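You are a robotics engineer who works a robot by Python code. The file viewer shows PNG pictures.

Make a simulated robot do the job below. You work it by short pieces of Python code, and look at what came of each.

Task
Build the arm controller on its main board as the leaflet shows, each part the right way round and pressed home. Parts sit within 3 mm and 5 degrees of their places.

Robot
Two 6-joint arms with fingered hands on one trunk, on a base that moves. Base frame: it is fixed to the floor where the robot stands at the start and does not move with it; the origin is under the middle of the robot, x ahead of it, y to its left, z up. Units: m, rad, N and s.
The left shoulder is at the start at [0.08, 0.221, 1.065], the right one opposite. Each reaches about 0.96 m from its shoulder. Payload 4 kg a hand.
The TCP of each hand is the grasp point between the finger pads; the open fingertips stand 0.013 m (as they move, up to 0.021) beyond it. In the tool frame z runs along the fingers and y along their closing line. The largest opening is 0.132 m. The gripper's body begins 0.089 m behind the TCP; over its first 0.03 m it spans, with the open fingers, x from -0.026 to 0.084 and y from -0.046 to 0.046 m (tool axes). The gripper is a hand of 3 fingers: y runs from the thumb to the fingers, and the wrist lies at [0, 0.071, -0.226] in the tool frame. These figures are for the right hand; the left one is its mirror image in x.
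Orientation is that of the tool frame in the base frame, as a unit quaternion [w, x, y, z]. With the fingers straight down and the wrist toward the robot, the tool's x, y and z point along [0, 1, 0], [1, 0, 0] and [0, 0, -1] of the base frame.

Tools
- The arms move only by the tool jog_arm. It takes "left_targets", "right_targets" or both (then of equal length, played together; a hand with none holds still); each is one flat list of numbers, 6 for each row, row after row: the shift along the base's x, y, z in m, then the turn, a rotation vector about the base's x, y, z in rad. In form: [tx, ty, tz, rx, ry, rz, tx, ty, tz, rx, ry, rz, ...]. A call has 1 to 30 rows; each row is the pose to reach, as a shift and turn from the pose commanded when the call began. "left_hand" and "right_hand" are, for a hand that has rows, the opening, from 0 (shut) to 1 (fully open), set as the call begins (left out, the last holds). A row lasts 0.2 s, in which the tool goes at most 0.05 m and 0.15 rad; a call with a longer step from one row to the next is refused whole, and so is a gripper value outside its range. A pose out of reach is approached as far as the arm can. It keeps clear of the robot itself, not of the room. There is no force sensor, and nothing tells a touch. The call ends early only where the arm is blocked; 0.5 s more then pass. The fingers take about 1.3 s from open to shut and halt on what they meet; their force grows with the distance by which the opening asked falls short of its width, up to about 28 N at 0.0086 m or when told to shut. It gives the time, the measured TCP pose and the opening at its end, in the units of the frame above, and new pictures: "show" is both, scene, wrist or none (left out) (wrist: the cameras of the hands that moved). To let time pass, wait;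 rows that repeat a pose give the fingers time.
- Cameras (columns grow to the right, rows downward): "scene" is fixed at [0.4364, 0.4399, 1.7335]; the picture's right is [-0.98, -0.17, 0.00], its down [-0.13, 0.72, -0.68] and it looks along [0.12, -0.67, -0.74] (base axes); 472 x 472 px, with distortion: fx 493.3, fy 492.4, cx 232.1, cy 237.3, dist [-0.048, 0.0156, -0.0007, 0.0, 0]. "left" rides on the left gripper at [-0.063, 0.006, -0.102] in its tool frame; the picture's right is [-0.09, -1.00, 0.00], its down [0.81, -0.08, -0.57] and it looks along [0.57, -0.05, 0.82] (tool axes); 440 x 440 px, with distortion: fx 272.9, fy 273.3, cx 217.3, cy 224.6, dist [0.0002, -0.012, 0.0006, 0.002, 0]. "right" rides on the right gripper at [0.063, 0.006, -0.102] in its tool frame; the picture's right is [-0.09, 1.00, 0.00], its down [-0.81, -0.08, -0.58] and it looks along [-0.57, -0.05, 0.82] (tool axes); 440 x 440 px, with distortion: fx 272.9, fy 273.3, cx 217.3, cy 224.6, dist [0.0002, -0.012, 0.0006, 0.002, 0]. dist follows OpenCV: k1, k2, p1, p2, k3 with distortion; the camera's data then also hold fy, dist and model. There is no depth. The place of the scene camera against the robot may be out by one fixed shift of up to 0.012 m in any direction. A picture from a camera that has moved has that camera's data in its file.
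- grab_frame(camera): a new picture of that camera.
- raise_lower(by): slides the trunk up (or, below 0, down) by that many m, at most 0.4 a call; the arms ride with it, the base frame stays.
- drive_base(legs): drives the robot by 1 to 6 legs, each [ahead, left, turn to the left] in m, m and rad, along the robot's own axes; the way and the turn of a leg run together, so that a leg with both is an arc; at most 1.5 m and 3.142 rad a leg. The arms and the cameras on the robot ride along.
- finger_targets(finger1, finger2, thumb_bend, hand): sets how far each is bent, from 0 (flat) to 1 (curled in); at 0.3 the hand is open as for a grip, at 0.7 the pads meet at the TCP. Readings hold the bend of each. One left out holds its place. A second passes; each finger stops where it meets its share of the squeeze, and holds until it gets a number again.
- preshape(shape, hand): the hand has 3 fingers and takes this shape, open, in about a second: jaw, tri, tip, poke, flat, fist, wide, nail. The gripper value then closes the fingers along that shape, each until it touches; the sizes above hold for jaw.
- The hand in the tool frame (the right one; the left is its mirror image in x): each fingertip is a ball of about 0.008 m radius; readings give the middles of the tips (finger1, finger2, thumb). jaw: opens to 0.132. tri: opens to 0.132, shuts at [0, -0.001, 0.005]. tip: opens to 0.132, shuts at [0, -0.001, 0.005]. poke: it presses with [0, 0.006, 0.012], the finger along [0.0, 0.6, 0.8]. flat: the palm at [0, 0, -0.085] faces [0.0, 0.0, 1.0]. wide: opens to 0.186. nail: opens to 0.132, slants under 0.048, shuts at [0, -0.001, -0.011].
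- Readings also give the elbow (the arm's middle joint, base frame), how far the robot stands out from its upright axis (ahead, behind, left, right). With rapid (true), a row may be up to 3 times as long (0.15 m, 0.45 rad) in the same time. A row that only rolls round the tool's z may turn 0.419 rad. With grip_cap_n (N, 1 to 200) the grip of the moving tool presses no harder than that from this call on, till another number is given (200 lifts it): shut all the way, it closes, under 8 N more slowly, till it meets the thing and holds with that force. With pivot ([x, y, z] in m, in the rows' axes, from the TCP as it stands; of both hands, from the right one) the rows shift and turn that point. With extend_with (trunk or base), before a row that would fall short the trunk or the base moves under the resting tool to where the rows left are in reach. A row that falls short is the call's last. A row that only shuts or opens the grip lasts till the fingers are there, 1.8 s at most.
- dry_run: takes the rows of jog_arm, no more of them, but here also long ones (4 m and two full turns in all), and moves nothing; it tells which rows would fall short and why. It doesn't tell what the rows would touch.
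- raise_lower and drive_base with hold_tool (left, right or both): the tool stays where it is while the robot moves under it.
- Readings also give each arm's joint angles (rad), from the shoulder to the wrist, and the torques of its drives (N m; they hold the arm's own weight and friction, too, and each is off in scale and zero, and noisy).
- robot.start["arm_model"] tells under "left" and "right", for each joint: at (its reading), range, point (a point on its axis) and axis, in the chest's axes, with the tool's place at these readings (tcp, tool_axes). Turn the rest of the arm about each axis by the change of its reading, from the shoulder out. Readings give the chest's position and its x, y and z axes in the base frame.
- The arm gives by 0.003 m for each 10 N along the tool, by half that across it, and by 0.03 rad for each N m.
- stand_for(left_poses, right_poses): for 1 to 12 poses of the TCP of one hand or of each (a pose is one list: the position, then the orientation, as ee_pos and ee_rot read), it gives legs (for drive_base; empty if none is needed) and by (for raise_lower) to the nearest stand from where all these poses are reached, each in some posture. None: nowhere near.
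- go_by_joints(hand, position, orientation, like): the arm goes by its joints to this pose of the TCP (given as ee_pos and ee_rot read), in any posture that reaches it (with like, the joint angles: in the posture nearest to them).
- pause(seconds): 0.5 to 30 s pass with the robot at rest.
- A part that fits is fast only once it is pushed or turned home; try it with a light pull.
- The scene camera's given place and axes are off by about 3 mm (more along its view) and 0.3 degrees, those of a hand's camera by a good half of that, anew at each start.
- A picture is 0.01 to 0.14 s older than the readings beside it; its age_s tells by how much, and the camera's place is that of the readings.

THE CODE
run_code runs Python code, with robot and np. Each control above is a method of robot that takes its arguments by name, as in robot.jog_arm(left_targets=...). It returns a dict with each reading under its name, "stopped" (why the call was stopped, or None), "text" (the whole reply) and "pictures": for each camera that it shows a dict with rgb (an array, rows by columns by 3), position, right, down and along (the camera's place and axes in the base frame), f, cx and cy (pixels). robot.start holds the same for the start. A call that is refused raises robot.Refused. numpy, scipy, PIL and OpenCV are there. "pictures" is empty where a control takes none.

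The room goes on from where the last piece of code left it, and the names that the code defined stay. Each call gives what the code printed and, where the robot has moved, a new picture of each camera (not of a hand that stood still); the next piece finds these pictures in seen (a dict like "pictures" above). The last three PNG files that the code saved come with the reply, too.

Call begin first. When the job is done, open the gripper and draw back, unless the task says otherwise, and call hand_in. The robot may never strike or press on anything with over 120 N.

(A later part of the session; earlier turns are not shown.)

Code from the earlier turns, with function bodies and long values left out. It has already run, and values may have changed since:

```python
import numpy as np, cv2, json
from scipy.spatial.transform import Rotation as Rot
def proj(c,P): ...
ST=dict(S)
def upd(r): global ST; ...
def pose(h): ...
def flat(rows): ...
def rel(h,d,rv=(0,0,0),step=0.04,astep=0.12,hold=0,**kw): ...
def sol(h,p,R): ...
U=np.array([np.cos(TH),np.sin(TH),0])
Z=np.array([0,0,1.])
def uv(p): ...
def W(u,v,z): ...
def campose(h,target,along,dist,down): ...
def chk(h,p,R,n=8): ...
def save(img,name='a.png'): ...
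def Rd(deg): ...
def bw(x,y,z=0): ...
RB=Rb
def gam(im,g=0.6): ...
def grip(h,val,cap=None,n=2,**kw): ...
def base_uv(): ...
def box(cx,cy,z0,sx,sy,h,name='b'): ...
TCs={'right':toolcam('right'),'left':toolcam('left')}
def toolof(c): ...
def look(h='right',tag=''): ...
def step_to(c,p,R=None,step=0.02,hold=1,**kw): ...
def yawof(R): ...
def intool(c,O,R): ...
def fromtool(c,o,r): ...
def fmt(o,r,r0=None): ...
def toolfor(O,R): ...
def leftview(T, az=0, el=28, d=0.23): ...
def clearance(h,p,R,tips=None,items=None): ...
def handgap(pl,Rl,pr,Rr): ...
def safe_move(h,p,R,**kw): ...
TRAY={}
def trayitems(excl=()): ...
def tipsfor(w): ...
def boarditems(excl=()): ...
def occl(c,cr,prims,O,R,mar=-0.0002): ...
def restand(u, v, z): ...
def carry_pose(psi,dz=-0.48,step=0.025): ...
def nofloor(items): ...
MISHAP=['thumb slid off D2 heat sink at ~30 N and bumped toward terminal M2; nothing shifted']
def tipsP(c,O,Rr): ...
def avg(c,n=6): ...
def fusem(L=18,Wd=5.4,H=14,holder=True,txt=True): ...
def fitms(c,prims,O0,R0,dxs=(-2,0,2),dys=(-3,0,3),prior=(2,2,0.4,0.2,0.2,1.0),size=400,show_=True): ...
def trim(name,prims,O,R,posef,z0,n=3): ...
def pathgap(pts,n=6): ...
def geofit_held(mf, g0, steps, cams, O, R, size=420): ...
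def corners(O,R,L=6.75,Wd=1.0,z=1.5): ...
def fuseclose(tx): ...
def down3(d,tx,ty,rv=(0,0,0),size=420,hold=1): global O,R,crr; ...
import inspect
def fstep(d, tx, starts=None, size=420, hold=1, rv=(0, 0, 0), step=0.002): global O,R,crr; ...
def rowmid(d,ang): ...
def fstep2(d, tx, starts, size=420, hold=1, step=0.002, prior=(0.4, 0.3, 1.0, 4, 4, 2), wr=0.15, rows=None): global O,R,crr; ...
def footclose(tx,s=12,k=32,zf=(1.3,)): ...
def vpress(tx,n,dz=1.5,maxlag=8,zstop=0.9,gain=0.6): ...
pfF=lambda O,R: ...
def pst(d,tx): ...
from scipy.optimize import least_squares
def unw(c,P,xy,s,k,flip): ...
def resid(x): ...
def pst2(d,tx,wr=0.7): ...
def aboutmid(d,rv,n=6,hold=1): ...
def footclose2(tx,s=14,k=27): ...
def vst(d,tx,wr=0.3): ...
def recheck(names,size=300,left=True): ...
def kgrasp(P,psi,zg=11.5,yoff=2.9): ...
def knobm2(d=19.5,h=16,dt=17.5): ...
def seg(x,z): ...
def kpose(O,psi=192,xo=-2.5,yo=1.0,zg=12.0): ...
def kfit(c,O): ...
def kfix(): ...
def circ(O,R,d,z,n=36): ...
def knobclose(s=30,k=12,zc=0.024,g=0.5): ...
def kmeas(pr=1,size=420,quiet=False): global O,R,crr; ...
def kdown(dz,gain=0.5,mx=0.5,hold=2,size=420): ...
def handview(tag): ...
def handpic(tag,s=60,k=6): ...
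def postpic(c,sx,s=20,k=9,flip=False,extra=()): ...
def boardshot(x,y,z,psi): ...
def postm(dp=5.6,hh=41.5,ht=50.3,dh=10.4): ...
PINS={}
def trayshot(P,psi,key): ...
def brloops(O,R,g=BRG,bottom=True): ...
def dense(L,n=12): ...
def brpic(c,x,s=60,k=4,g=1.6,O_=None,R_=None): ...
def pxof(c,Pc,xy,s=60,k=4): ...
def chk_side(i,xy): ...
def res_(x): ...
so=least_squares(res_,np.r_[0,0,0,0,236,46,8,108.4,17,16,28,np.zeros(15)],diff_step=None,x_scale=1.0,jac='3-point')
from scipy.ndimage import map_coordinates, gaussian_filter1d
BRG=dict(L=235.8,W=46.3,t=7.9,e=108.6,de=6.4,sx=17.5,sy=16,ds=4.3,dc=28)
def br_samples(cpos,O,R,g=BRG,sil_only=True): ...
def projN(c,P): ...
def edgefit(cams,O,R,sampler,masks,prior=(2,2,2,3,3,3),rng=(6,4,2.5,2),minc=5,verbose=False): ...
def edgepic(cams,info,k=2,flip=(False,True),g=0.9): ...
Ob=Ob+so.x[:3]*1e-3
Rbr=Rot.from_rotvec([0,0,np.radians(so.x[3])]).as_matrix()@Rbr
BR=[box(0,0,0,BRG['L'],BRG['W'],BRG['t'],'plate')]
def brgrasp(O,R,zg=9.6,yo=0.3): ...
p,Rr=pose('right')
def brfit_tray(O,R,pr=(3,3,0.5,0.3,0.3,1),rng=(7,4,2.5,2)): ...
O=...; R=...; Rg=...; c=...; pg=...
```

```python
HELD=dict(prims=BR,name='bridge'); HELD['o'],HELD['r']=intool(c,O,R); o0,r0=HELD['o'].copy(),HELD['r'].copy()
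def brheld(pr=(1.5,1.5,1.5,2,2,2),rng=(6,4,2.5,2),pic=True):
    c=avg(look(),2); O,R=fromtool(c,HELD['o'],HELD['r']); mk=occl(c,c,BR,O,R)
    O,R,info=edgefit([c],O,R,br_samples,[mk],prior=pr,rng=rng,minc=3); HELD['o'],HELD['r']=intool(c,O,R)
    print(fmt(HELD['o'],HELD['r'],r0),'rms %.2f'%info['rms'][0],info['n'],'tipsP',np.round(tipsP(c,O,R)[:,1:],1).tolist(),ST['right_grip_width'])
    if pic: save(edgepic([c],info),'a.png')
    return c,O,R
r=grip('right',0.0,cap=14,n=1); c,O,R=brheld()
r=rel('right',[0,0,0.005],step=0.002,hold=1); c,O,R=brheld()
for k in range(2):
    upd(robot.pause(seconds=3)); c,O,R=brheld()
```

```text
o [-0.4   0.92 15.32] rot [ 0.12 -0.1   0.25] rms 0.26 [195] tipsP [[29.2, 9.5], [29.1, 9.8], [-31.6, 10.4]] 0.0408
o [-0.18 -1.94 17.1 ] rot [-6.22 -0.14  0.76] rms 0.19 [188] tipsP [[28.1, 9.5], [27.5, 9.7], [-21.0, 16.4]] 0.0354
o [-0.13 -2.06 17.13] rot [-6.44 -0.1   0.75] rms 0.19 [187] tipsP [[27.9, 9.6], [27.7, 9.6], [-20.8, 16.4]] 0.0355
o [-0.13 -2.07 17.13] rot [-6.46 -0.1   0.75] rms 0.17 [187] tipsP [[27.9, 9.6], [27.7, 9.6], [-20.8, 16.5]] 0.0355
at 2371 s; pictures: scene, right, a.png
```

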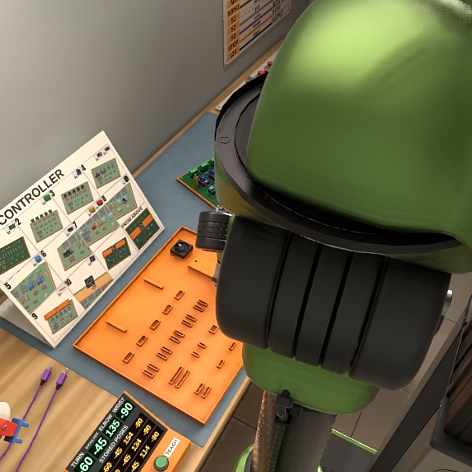

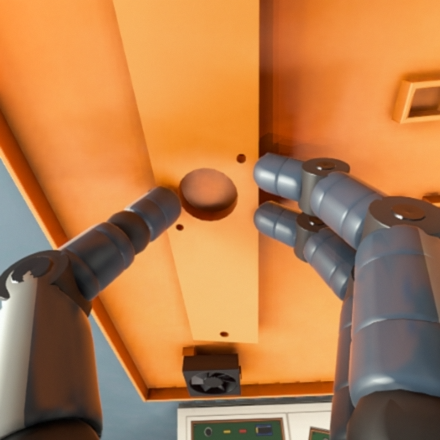

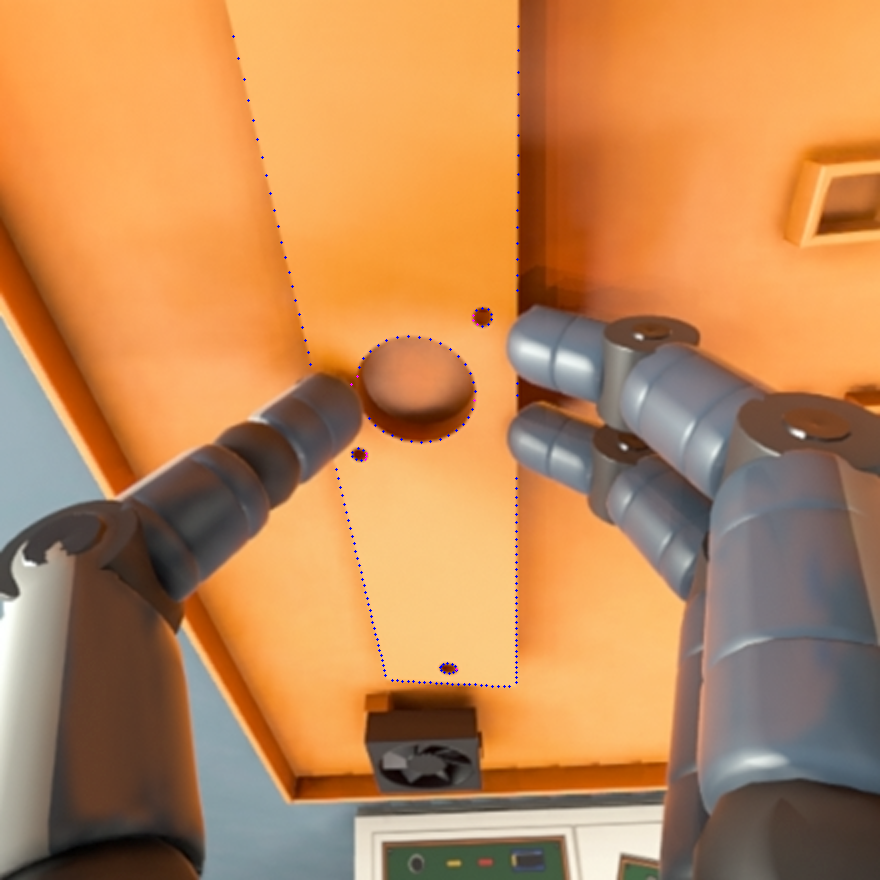

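```python
r=rel('right',[0,0,-0.004],step=0.002,hold=1)
r=grip('right',0.054/0.132,n=6); r=rel('right',[0,0,0.003],step=0.003,hold=1)
c,O,R=brfit_tray(np.r_[O[:2],Ob[2]],Rot.from_rotvec([0,0,np.radians(yawof(R)-yawof(Rbr))]).as_matrix()@Rbr,pr=(3,3,0.7,0.3,0.3,1)); print(tipsP(c,O,R).tolist())
def brgrasp(O,R,zg=9.6,tilt=0.0):
    Rg=R@np.array([[-1,0,0],[0,1,0],[0,0,-1.]])@Rot.from_rotvec([np.radians(tilt),0,0]).as_matrix(); return O+R@np.array([0,0,zg*1e-3])-Rg@np.array([0,0,0.005]),Rg
for t_ in (-1.5,1.5):
    pg,Rg=brgrasp(O,R,tilt=t_); print(t_,[np.round(R.T@(pg+Rg@np.array(t)-O)*1000,1) for t in tipsfor(0.054)])
```

```text
[-1.68 -2.83  0.22 -0.05 -0.85 -1.15] [0.7690049302279321] [90]
[[-11.04, 37.42, 16.08], [12.85, 37.9, 15.83], [2.78, -33.02, 15.17]]
-1.5 [array([-12. ,  34.8,  10.5]), array([12. , 34.8, 10.5]), array([ -0. , -36.2,   9.7])]
1.5 [array([-12. ,  34.8,   8.7]), array([12. , 34.8,  8.7]), array([  0. , -36.2,  11.5])]
at 2375 s; pictures: scene, right, a.png
```

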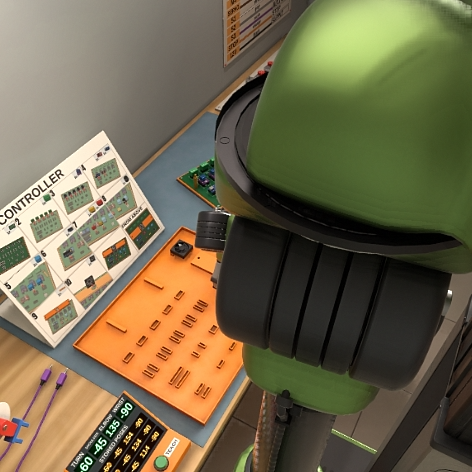

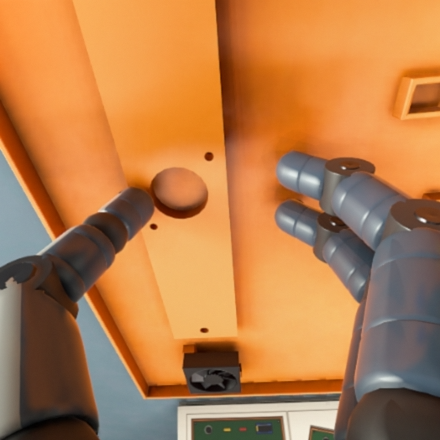

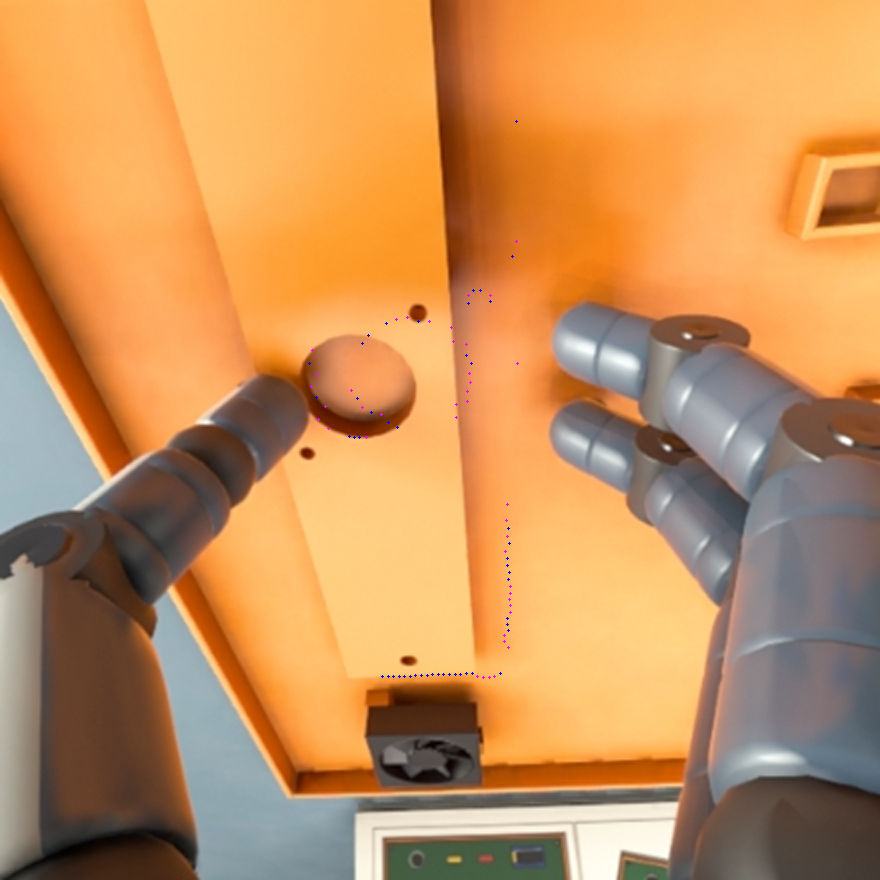

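```python
r=rel('right',[0,0,0.010],step=0.005,hold=1)
c,O,R=brfit_tray(O+R@np.array([0,-0.015,0]),Rot.from_rotvec([0,0,np.radians(yawof(R)-yawof(Rbr)+1.1)]).as_matrix()@Rbr,pr=(4,5,0.5,0.2,0.2,2),rng=(10,7,4,2.5,2)); print(tipsP(c,O,R).tolist(),uv(O))
```

```text
[ 1.65  4.79 -0.32  0.08 -0.28  0.16] [0.22376894260284896] [203]
[[-12.9, 49.81, 23.46], [11.0, 49.81, 23.39], [-0.62, -19.99, 24.38]] [ 0.6055 -0.1035  0.7842]
at 2377 s; pictures: scene, right, a.png
```

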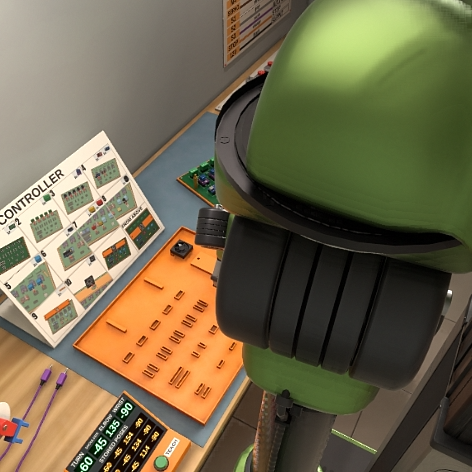

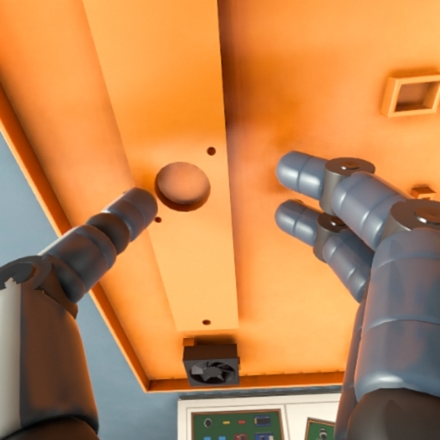

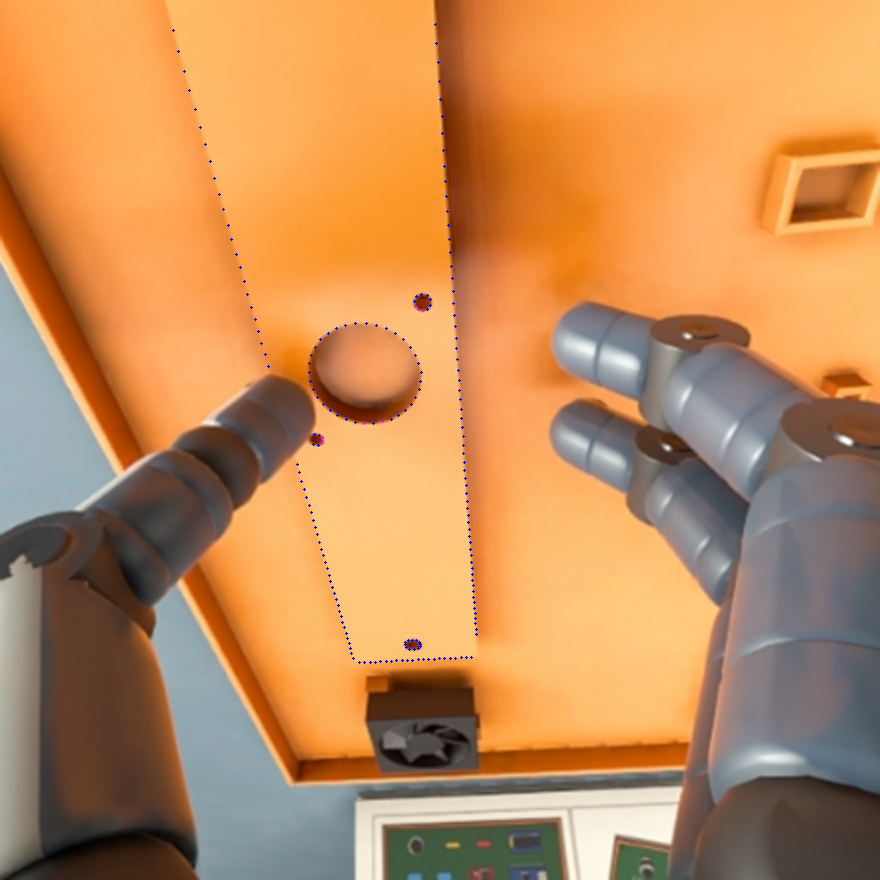

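```python
TRAY['bridge']=(BR,O,R)
pg,Rg=brgrasp(O,R,tilt=-1.0); print(clearance('right',pg,Rg,tips=tipsfor(0.054),items=nofloor(trayitems(['bridge']))))
step_to(c,pg+Z*0.012,Rg,step=0.008); c,O,R=brfit_tray(O,R); pg,Rg=brgrasp(O,R,tilt=-1.0); step_to(c,pg+Z*0.0015,Rg,step=0.004,hold=2)
c,O,R=brfit_tray(O,R,pr=(1,1,1.0,0.3,0.3,0.5),rng=(4,2.5,2)); print(tipsP(c,O,R).tolist(),ST['right_joint torques'][1:4:2])
pg,Rg=brgrasp(O,R,tilt=-1.0); e=pg-toolof(c)[0]; rel('right',np.r_[e[:2]*0.6,e[2]-0.0018],step=0.0015,hold=2)
c,O,R=brfit_tray(O,R,pr=(1,1,1.0,0.3,0.3,0.5),rng=(4,2.5,2)); print(tipsP(c,O,R).tolist(),ST['right_joint torques'][1:4:2])
```

```text
(18.1, 'tray:wall', 11)
[-0.   -1.19  0.94  0.19 -0.03 -0.06] [0.17552789627575308] [212]
[ 0.34  0.93 -0.98 -0.62 -0.14  0.04] [0.22159064686781518] [213]
[[-11.64, 33.73, 12.31], [12.26, 33.56, 12.14], [0.15, -36.16, 11.71]] [5.13, 5.04]
[-0.35 -0.    0.16  0.07  0.12 -0.01] [0.2294092895947866] [213]
[[-11.82, 33.96, 10.76], [12.08, 33.8, 10.69], [-0.02, -35.93, 10.72]] [4.89, 4.51]
at 2380 s; pictures: scene, right, a.png
```

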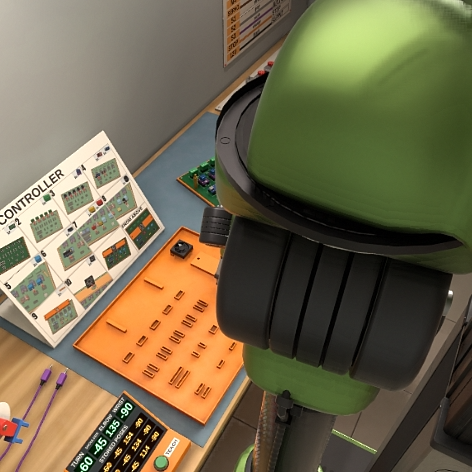

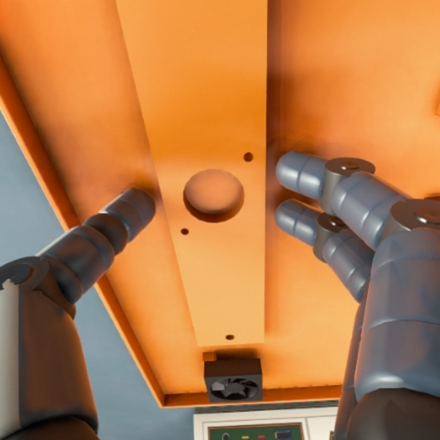

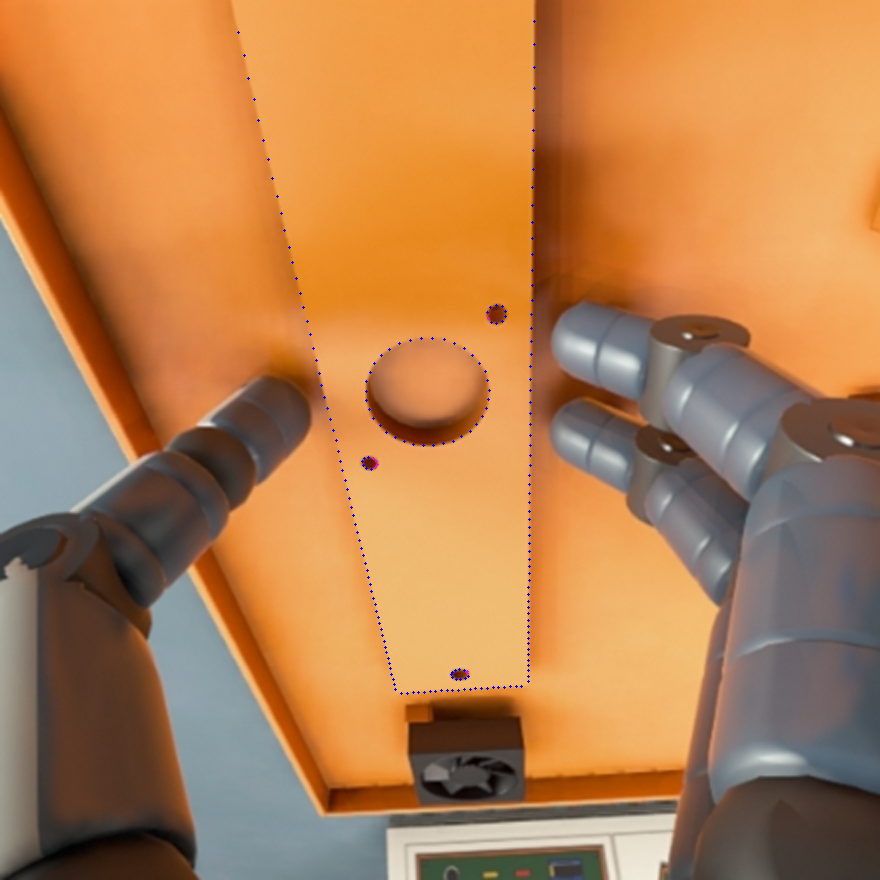

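```python
HELD=dict(prims=BR,name='bridge'); HELD['o'],HELD['r']=intool(c,O,R); o0,r0=HELD['o'].copy(),HELD['r'].copy()
rel('right',[0,0,0.0016],step=0.002,hold=0)
r=grip('right',0.0,cap=6,n=1); upd(robot.pause(seconds=0.8)); c,O,R=brheld()
r=rel('right',[0,0,0.006],step=0.008,hold=1); c,O,R=brheld()
upd(robot.pause(seconds=2)); c,O,R=brheld()
```

```text
o [-0.12 -0.11 15.09] rot [0.51 0.13 0.02] rms 0.23 [194] tipsP [[28.2, 10.8], [27.7, 11.1], [-30.0, 11.1]] 0.0429
o [-0.12 -0.02 15.57] rot [0.57 0.34 0.04] rms 0.24 [194] tipsP [[28.0, 11.3], [27.6, 11.7], [-30.1, 11.5]] 0.0428
o [-0.12 -0.02 15.58] rot [0.64 0.32 0.03] rms 0.24 [194] tipsP [[28.0, 11.4], [27.6, 11.7], [-30.2, 11.5]] 0.0428
at 2385 s; pictures: scene, right, a.png
```

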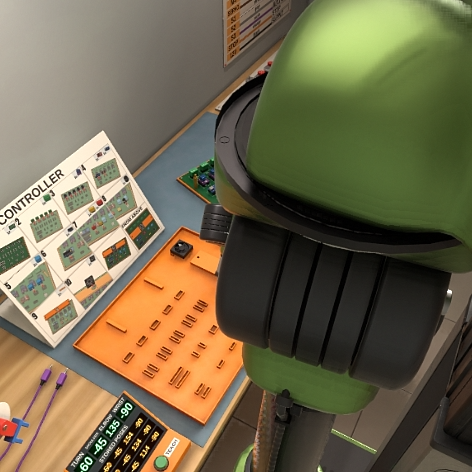

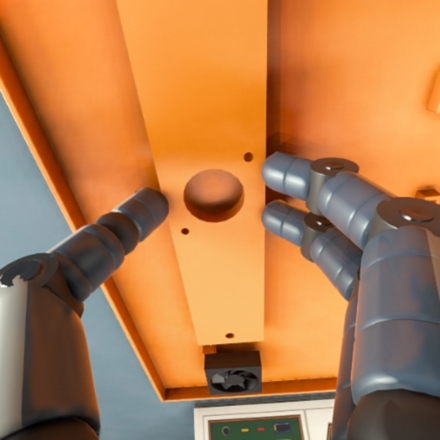

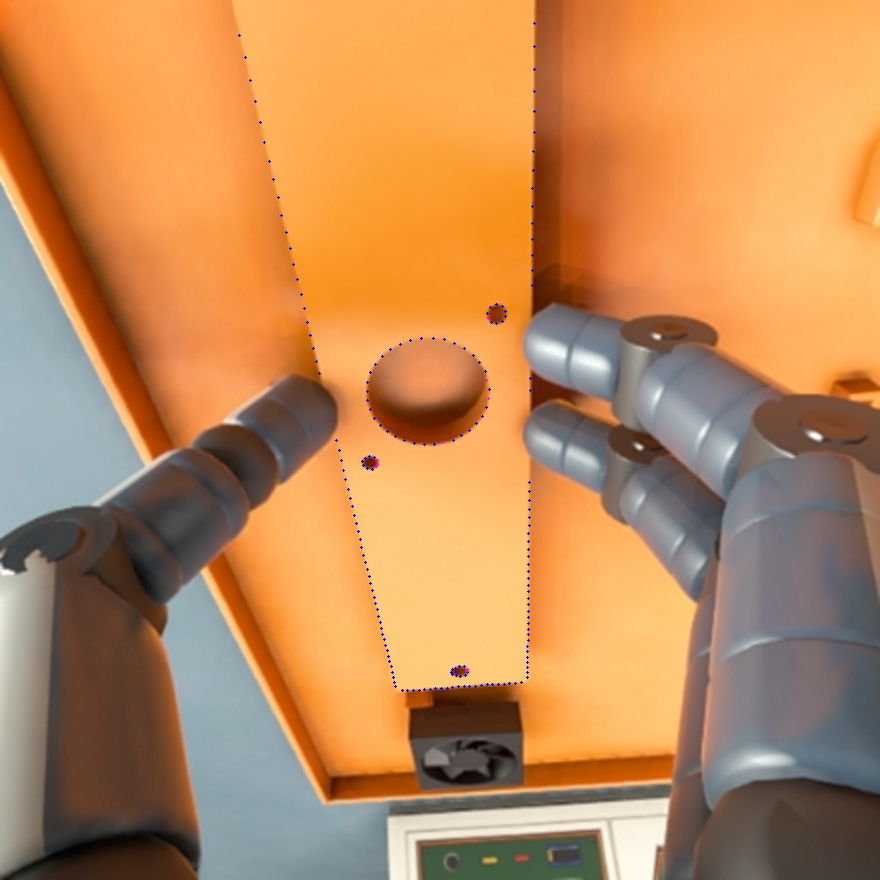

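```python
tp,tO,tR=TRAY['tray']; bt=tR.T@(O-tO)*1000; print('bridge in tray',np.round(bt,1),np.round(tR.T@R,3))
r=rel('right',[0,0,(17-bt[2])*1e-3],step=0.004,hold=1); c,O,R=brheld(pic=False)
dy=-67-bt[1]; r=rel('right',tR@np.array([-8,dy,0])*1e-3,step=0.005,hold=1); c,O,R=brheld()
print('bridge in tray',np.round(tR.T@(O-tO)*1000,1))
```

```text
bridge in tray [137.3 -35.5   5.5] [[ 0.014 -1.    -0.004]
 [ 1.     0.014 -0.002]
 [ 0.002 -0.004  1.   ]]
o [-0.15 -0.03 15.67] rot [0.6  0.28 0.03] rms 0.23 [194] tipsP [[28.0, 11.4], [27.6, 11.8], [-30.1, 11.6]] 0.0428
o [-6.09  1.28 21.95] rot [ 1.66 -3.64 -0.05] rms 0.64 [134] tipsP [[18.4, 18.6], [16.6, 16.9], [-23.7, 17.2]] 0.024
bridge in tray [127.6 -60.7   9.7]
at 2388 s; pictures: scene, right, a.png
```

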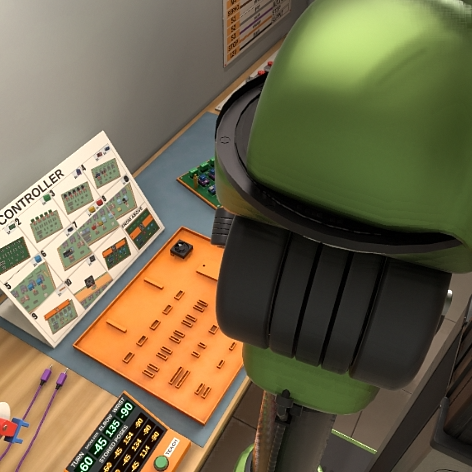

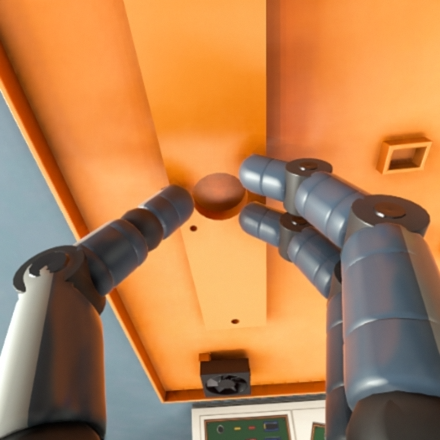

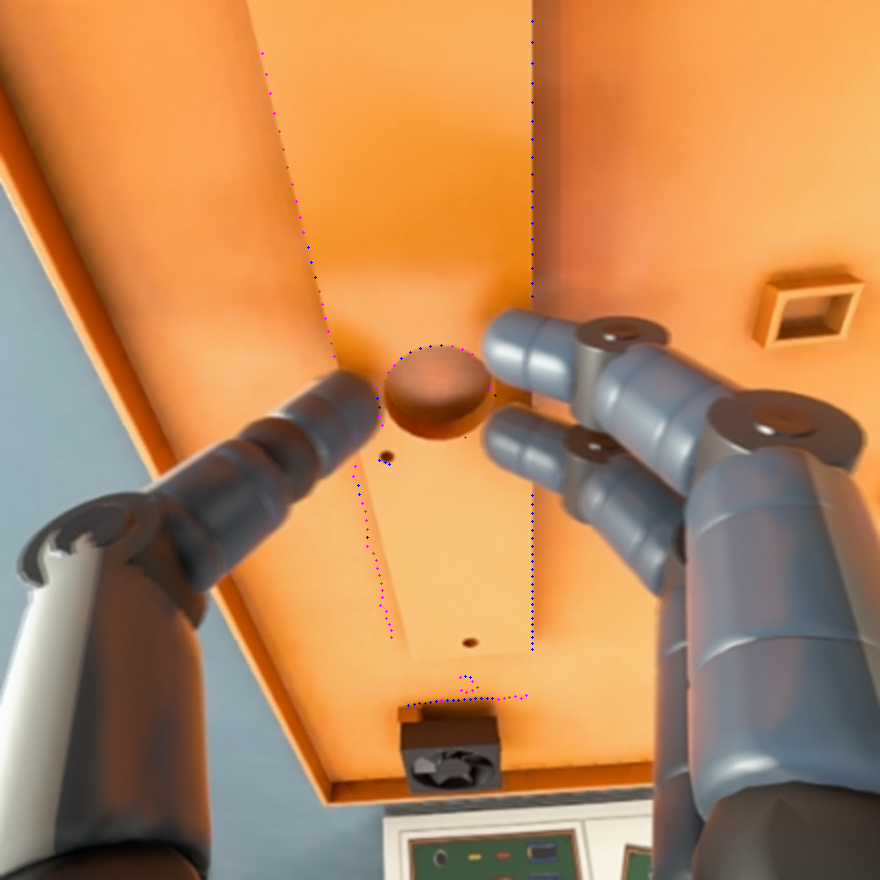

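```python
MISHAP.append('bridge slipped out of a shallow grip and dropped about 1 cm onto the tray')
r=rel('right',[0,0,0.010],step=0.005,hold=0); grip('right',0.060/0.132,cap=200,n=6)
res=[]
c=avg(look(),3)
Rl=Rot.from_rotvec([0,0,np.radians(yawof(R)-yawof(Rbr))]).as_matrix()@Rbr
for yy in (-55,-62,-69):
    for zz,pi_ in ((7,3.5),(0,0)):
        O1=tO+tR@np.array([127.6,yy,zz])*1e-3; R1=Rl@Rot.from_rotvec([0,np.radians(pi_),0]).as_matrix()
        O1,R1,info=edgefit([c],O1,R1,br_samples,[occl(c,c,BR,O1,R1)],prior=(5,4,2,1,1,2),rng=(10,7,4,2.5,2),minc=3)
        sc=(np.abs(info['res'][0])<0.5).sum(); res.append((sc,O1,R1,info)); print(sc,np.round(tR.T@(O1-tO)*1000,1),np.round(np.degrees(Rot.from_matrix(Rl.T@R1).as_rotvec()),2))
sc,O,R,info=max(res,key=lambda t:t[0]); save(edgepic([c],info),'a.png')
```

```text
193 [126.7 -60.7   5.8] [0.09 2.67 1.22]
192 [126.7 -60.6   5.7] [0.06 2.66 1.23]
193 [126.7 -60.7   5.8] [0.09 2.67 1.22]
192 [126.7 -60.6   5.7] [0.06 2.66 1.23]
193 [126.7 -60.7   5.8] [0.09 2.67 1.22]
130 [127.3 -74.5  11.1] [-22.72   2.31   1.73]
at 2392 s; pictures: scene, right, a.png
```

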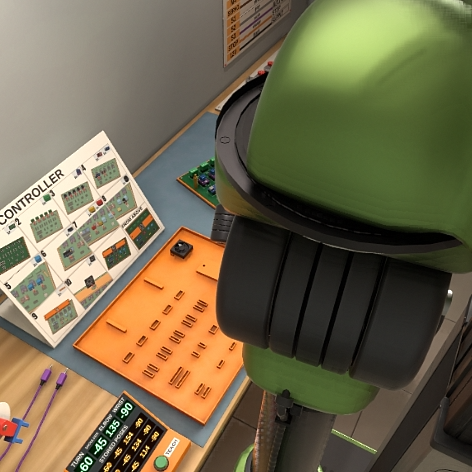

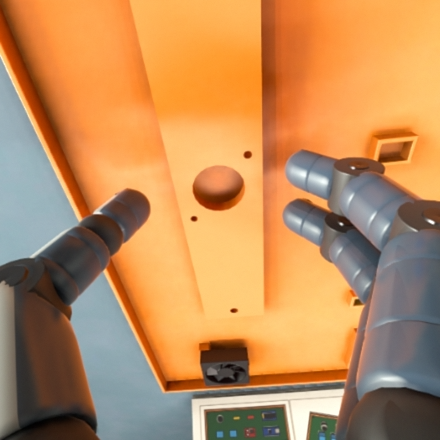

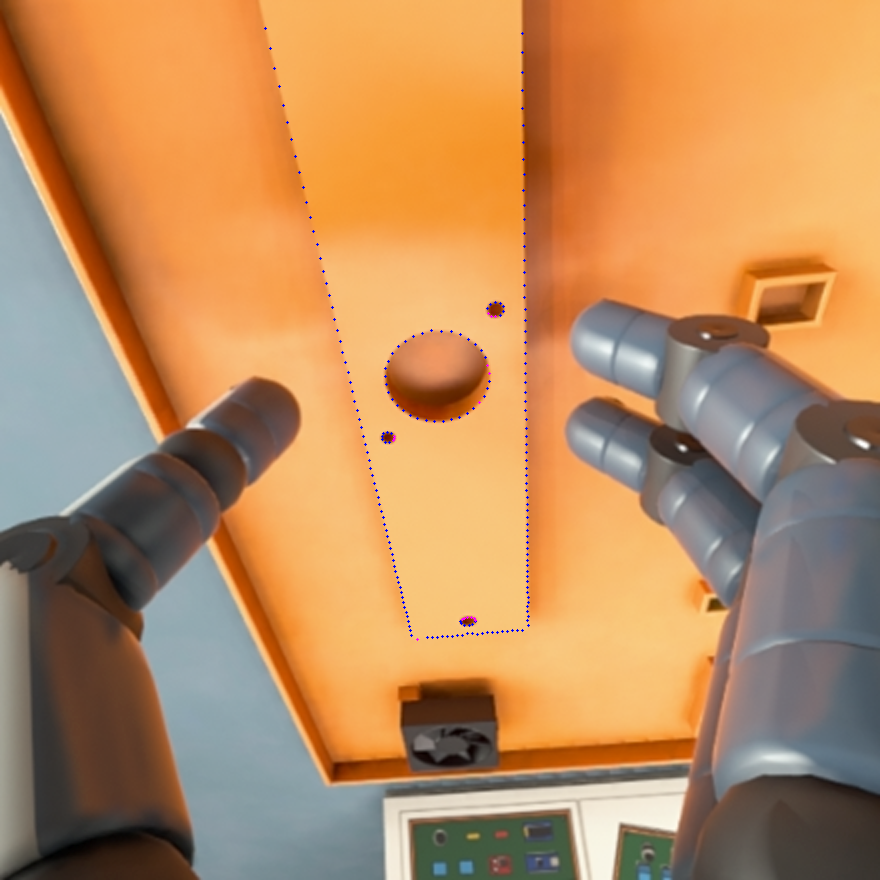

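```python
TRAY['bridge']=(BR,O,R); grip('right',0.056/0.132,n=3)
pg,Rg=brgrasp(O,R,zg=5.0,tilt=-0.5); print(clearance('right',pg,Rg,tips=tipsfor(0.056),items=nofloor(trayitems(['bridge']))),chk('right',pg,Rg)[0])
step_to(c,pg+Z*0.012,Rg,step=0.008); c,O,R=brfit_tray(O,R,pr=(2,2,1,0.5,0.5,1)); pg,Rg=brgrasp(O,R,zg=5.0,tilt=-0.5); step_to(c,pg+Z*0.0015,Rg,step=0.004,hold=2)
c,O,R=brfit_tray(O,R,pr=(1,1,1.0,0.3,0.3,0.5),rng=(4,2.5,2)); print(tipsP(c,O,R).tolist(),ST['right_joint torques'][1:4:2])
pg,Rg=brgrasp(O,R,zg=5.0,tilt=-0.5); e=pg-toolof(c)[0]; rel('right',np.r_[e[:2]*0.6,e[2]],step=0.0015,hold=2)
c,O,R=brfit_tray(O,R,pr=(1,1,1.0,0.3,0.3,0.5),rng=(4,2.5,2)); print(tipsP(c,O,R).tolist(),ST['right_joint torques'][1:4:2])
```

```text
(27.3, 'tray:wall', 11) 0.37
[-0.19 -0.5   0.23 -0.13  0.11 -0.07] [0.13150396354280267] [211]
[-0.14 -0.48 -0.64  0.02 -0.16 -0.09] [0.25112344678843435] [209]
[[-11.32, 35.92, 5.9], [12.58, 35.02, 6.09], [0.5, -36.18, 5.59]] [4.41, 5.41]
[-0.08 -0.04  0.25 -0.01  0.   -0.02] [0.24490400735216264] [207]
[[-11.39, 35.85, 5.63], [12.51, 34.97, 5.82], [0.46, -36.24, 5.33]] [4.11, 5.39]
at 2395 s; pictures: scene, right, a.png
```

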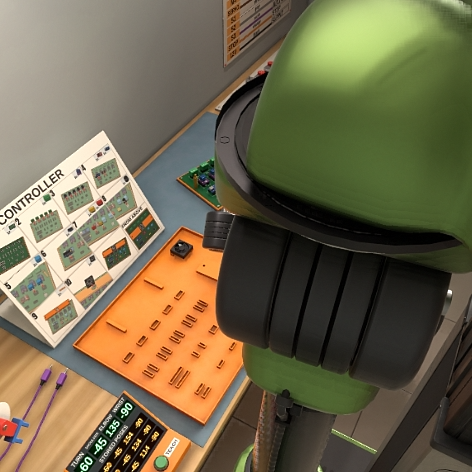

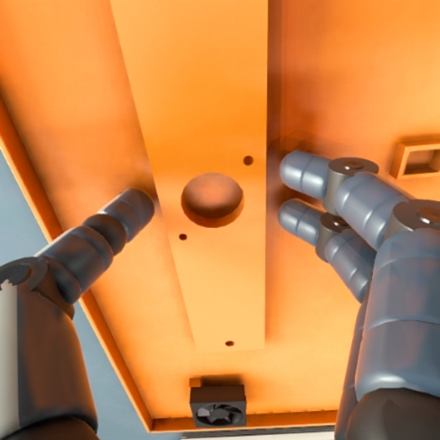

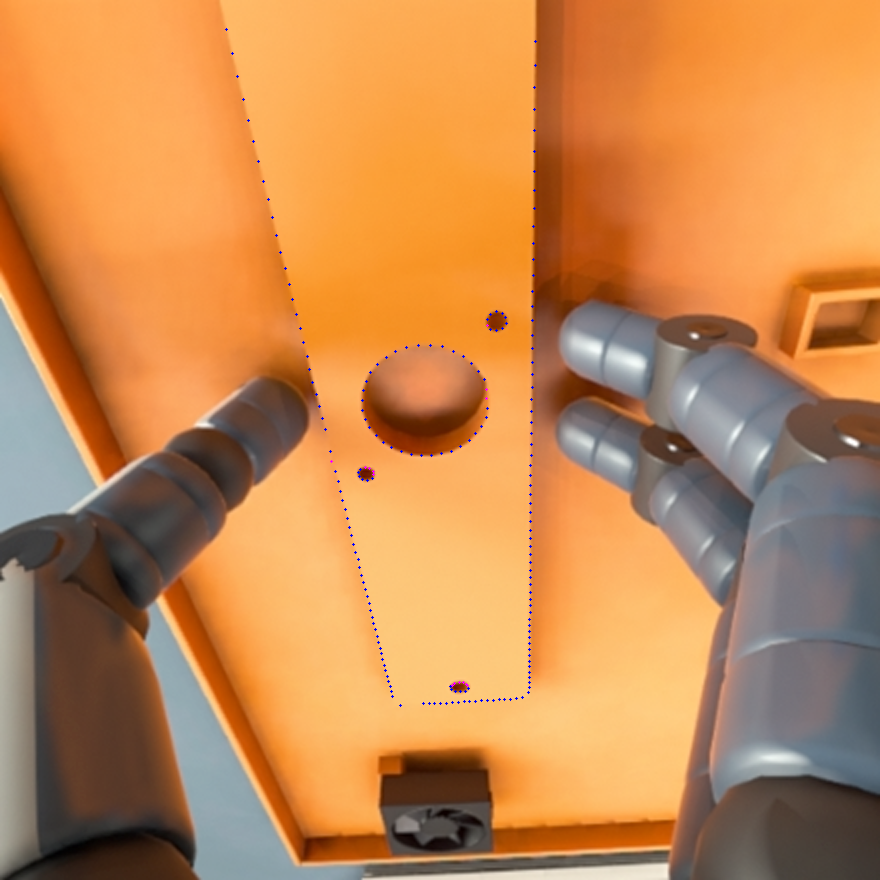

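```python
rel('right',[0,0,-0.0012],step=0.0015,hold=1)
c,O,R=brfit_tray(O,R,pr=(1,1,1.0,0.3,0.3,0.5),rng=(4,2.5,2)); print(tipsP(c,O,R).tolist())
HELD=dict(prims=BR,name='bridge'); HELD['o'],HELD['r']=intool(c,O,R); o0,r0=HELD['o'].copy(),HELD['r'].copy()
r=grip('right',0.0,cap=10,n=1); upd(robot.pause(seconds=0.8)); c,O,R=brheld(pic=False)
r=rel('right',[0,0,0.005],step=0.003,hold=1); c,O,R=brheld(pic=False)
upd(robot.pause(seconds=4)); c,O,R=brheld(pic=False)
rows=[np.r_[tR@np.array(d)*1e-3,0,0,0] for d in ((-8,0,0),(0,0,0),(-8,0,0),(0,0,0),(0,-5,0),(0,0,0),(0,-5,0),(0,0,0),(0,0,0))]
upd(robot.jog_arm(right_targets=flat(rows))); c,O,R=brheld(); print(np.round(tR.T@(O-tO)*1000,1))
```

```text
[-0.38 -0.66  0.93 -0.   -0.    0.02] [0.23714402813734983] [209]
[[-11.67, 35.97, 4.4], [11.93, 36.17, 5.32], [0.18, -36.13, 4.29]]
o [0.03 0.43 9.1 ] rot [ 0.33  0.01 -0.05] rms 0.25 [193] tipsP [[27.5, 4.3], [27.7, 4.1], [-31.0, 5.4]] 0.043
o [0.02 0.42 9.16] rot [ 0.48 -0.08 -0.04] rms 0.22 [197] tipsP [[27.5, 4.5], [27.7, 4.2], [-31.0, 5.4]] 0.043
o [0.03 0.42 9.14] rot [ 0.53 -0.08 -0.05] rms 0.21 [195] tipsP [[27.5, 4.5], [27.7, 4.2], [-31.0, 5.3]] 0.043
o [0.03 0.41 9.15] rot [ 0.59 -0.1  -0.04] rms 0.21 [197] tipsP [[27.5, 4.5], [27.7, 4.2], [-31.0, 5.3]] 0.043
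[126.8 -60.9  11.6]
at 2405 s; pictures: scene, right, a.png
```

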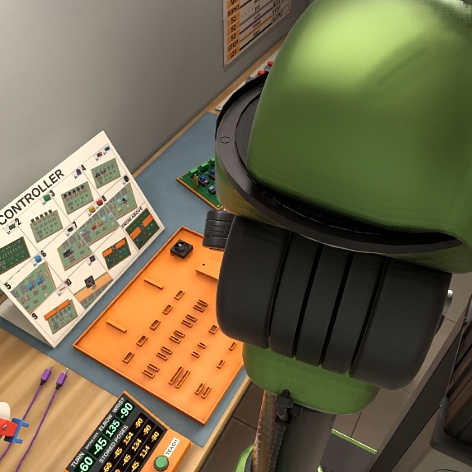

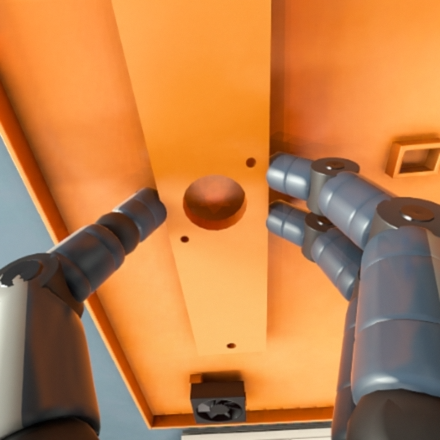

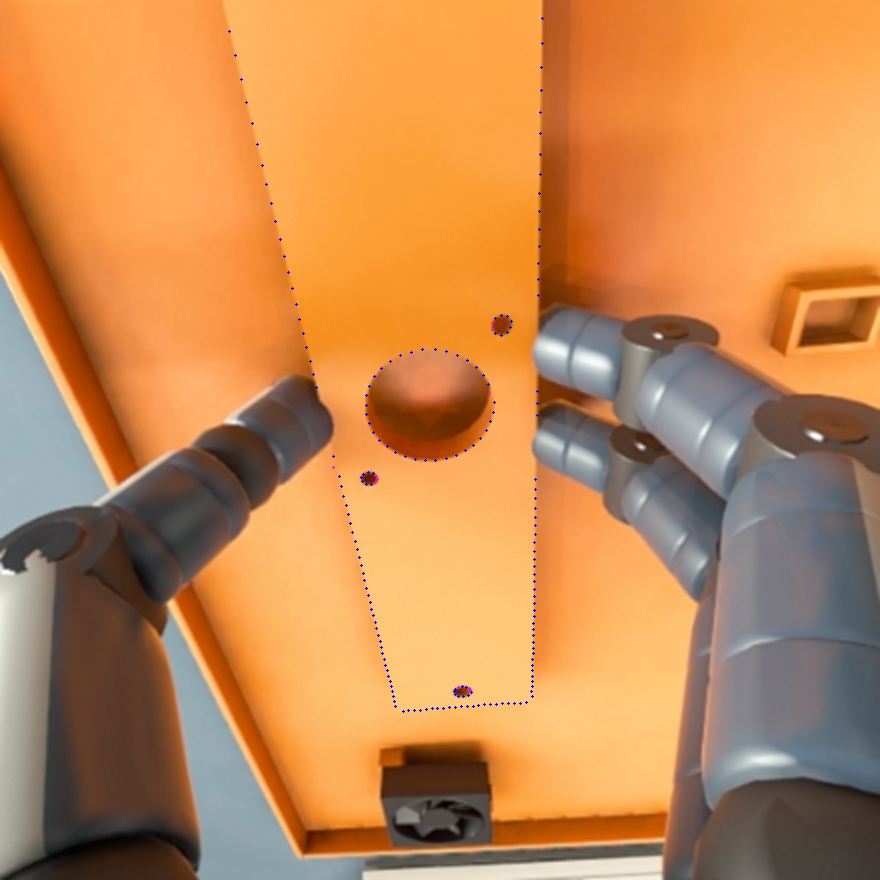

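```python
TRAY.pop('bridge',None)
p,Rr=pose('right'); safe_move('right',np.r_[p[:2],0.84],Rr,step=0.01)
safe_move('right',np.r_[p[:2],0.90]+U*0.04,Rd(120),step=0.015,astep=0.06); c,O,R=brheld(pic=False)
b_=base_uv()[0]; safe_move('right',W(b_[0]+0.47,b_[1]-0.13,0.97),Rd(158),step=0.015,astep=0.06); c,O,R=brheld(pic=False)
restand(0.212,-0.45,1.46); c,O,R=brheld()
print([(type(x).__name__) for x in boarditems([])[0]])
```

```text
o [0.13 0.41 9.19] rot [ 0.39 -0.22 -0.07] rms 0.25 [183] tipsP [[27.5, 4.5], [27.7, 4.1], [-31.0, 5.4]] 0.043
o [0.09 0.43 9.15] rot [ 0.23 -0.17 -0.03] rms 0.23 [188] tipsP [[27.5, 4.4], [27.7, 4.0], [-31.0, 5.5]] 0.043
base (array([ 0.2108, -0.4546]), -0.32)
o [0.07 0.42 9.  ] rot [ 0.42 -0.12 -0.02] rms 0.21 [197] tipsP [[27.5, 4.3], [27.7, 4.0], [-30.2, 4.3]] 0.043
['str', 'list', 'ndarray', 'ndarray']
at 2416 s; pictures: scene, right, left, a.png
```

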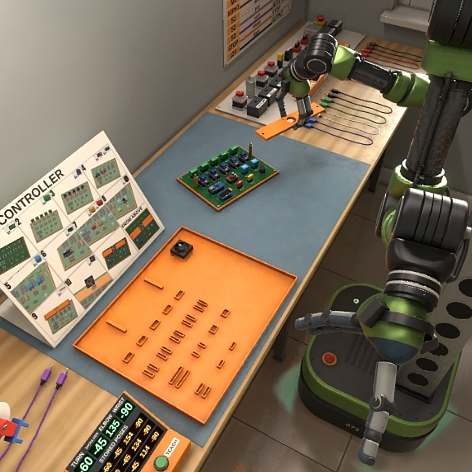

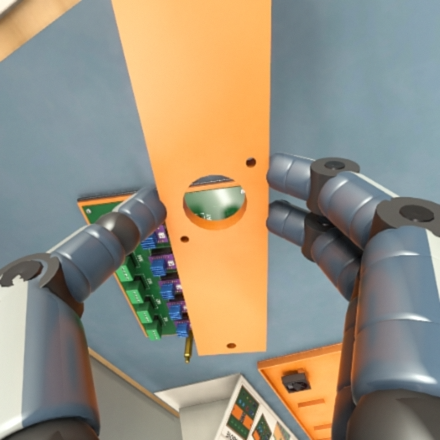

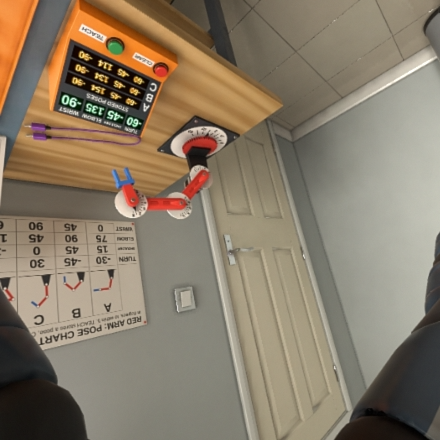

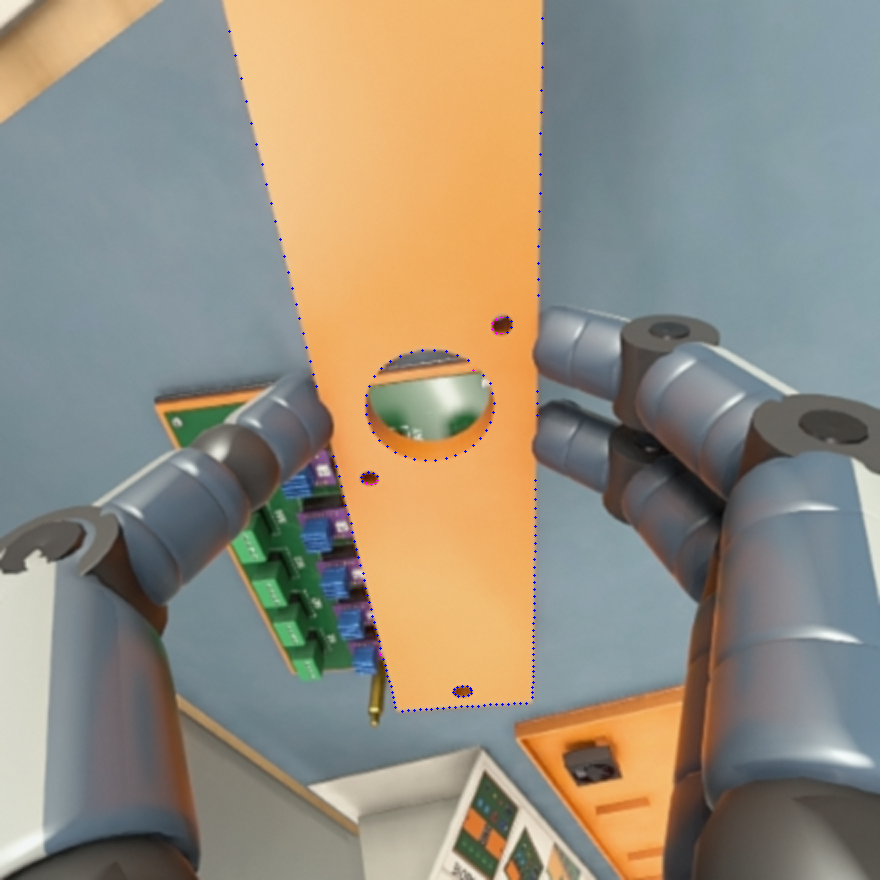

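```python
F180=np.diag([-1.,-1,1]); HELD['r']=HELD['r']@F180; r0=r0@F180
BRC=(PINS[1]+PINS[-1])/2; BRYAW=np.degrees(np.arctan2(PINS[1][1]-PINS[-1][1],PINS[1][0]-PINS[-1][0])); print(BRC,BRYAW)
ph,Rh=toolfor(bw(BRC[0]/1e3,BRC[1]/1e3,0.0415),RB); print(yawof(Rh),chk('right',ph,Rh)[0],clearance('right',ph,Rh,tips=tipsfor(0.058)))
Tb=bw(-0.035,0.018,0.040)
for az,el,d in ((48,14,0.27),(48,18,0.27),(55,14,0.26),(40,14,0.27),(48,14,0.24)):
    pl,Rl=leftview(Tb,az,el,d); its=[('bridge',BR,bw(0,0.018,z),RB) for z in (0.0415,0.06,0.08,0.1)]
    so_=sol('left',pl,Rl); print(az,el,d,clearance('left',pl,Rl)[:2],clearance('left',pl,Rl,items=its)[0],round(handgap(pl,Rl,ph,Rh)),so_ and round(so_[0][1],2))
```

```text
[ 0.0649 18.0778 49.2764] -0.06332815776150567
161.2182080077684 0.59 (11.3, 'T3:scr', 13)
Traceback (most recent call last):
  File "code498", line 6, in <module>
    pl,Rl=leftview(Tb,az,el,d); its=[('bridge',BR,bw(0,0.018,z),RB) for z in (0.0415,0.06,0.08,0.1)]
          ~~~~~~~~^^^^^^^^^^^^
  File "code50", line 32, in leftview
    return campose('left',T,a,d,Z)
  File "code14", line 13, in campose
    return np.array(target)-a*dist-R@PC[h],R
                                     ~~^^^
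TypeError: list indices must be integers or slices, not str
at 2416 s; pictures: none, as the robot has not moved
```

```python
import dis,types
recent=set('p Rr r b a c O R Vs tx z0 pg Rg ph Rh w tp tO tR cams g cl cr Sf loops P0 P obs so res mid rows ims PV PC pts sg rim cb Ob Of e k n it top pt Rt tb ps Rs x V1 V2 dy bt sc info o0 r0 BR BRG KN Rl Rp pn Rn Q p0 R0 O1 R1 Tb its Rb Rb0 Rbr allV x_in x_out ky vs_ cx_ px Pc dz psi ang ok zg pb fn seg circ dense unw resid pst vst'.split())
def gl(code):
    s={i.argval for i in dis.get_instructions(code) if i.opname=='LOAD_GLOBAL'}
    for k_ in code.co_consts:
        if isinstance(k_,types.CodeType): s|=gl(k_)
    return s
for nm,f in list(globals().items()):
    if isinstance(f,types.FunctionType) and f.__code__.co_filename.startswith('code'):
        num=int(f.__code__.co_filename[4:]); u_=gl(f.__code__)&recent-{'O','R','crr'}
        if u_ and num<390: print(nm,num,u_)
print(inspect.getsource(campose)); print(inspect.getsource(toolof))
```

```text
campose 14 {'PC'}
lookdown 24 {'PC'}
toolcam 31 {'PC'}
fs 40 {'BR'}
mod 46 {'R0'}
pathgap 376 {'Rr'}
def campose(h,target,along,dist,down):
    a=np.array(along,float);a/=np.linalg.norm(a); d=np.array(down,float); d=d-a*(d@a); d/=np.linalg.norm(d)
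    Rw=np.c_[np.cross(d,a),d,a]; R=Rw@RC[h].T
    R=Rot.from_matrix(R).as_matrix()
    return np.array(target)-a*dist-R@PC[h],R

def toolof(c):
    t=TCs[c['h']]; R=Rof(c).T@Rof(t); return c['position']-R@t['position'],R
at 2416 s; pictures: none, as the robot has not moved
```

```python
PC={h:np.array(TCs[h]['position']) for h in ('left','right')}; print(PC)
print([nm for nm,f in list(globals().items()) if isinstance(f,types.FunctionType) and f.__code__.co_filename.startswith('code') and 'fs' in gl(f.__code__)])
for az,el,d in ((48,14,0.27),(48,18,0.27),(55,14,0.26),(40,14,0.27),(48,14,0.24)):
    pl,Rl=leftview(Tb,az,el,d); its=[('bridge',BR,bw(0,0.018,z),RB) for z in (0.0415,0.06,0.08,0.1)]
    so_=sol('left',pl,Rl); print(az,el,d,clearance('left',pl,Rl)[:2],clearance('left',pl,Rl,items=its)[0],round(handgap(pl,Rl,ph,Rh)),so_ and round(so_[0][1],2))
```

```text
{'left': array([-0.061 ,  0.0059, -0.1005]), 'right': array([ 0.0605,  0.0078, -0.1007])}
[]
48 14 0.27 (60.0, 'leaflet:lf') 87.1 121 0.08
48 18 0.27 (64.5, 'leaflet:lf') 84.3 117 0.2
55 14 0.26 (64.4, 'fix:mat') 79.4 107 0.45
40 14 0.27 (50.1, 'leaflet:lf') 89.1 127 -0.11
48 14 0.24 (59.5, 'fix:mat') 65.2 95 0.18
at 2416 s; pictures: none, as the robot has not moved
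```

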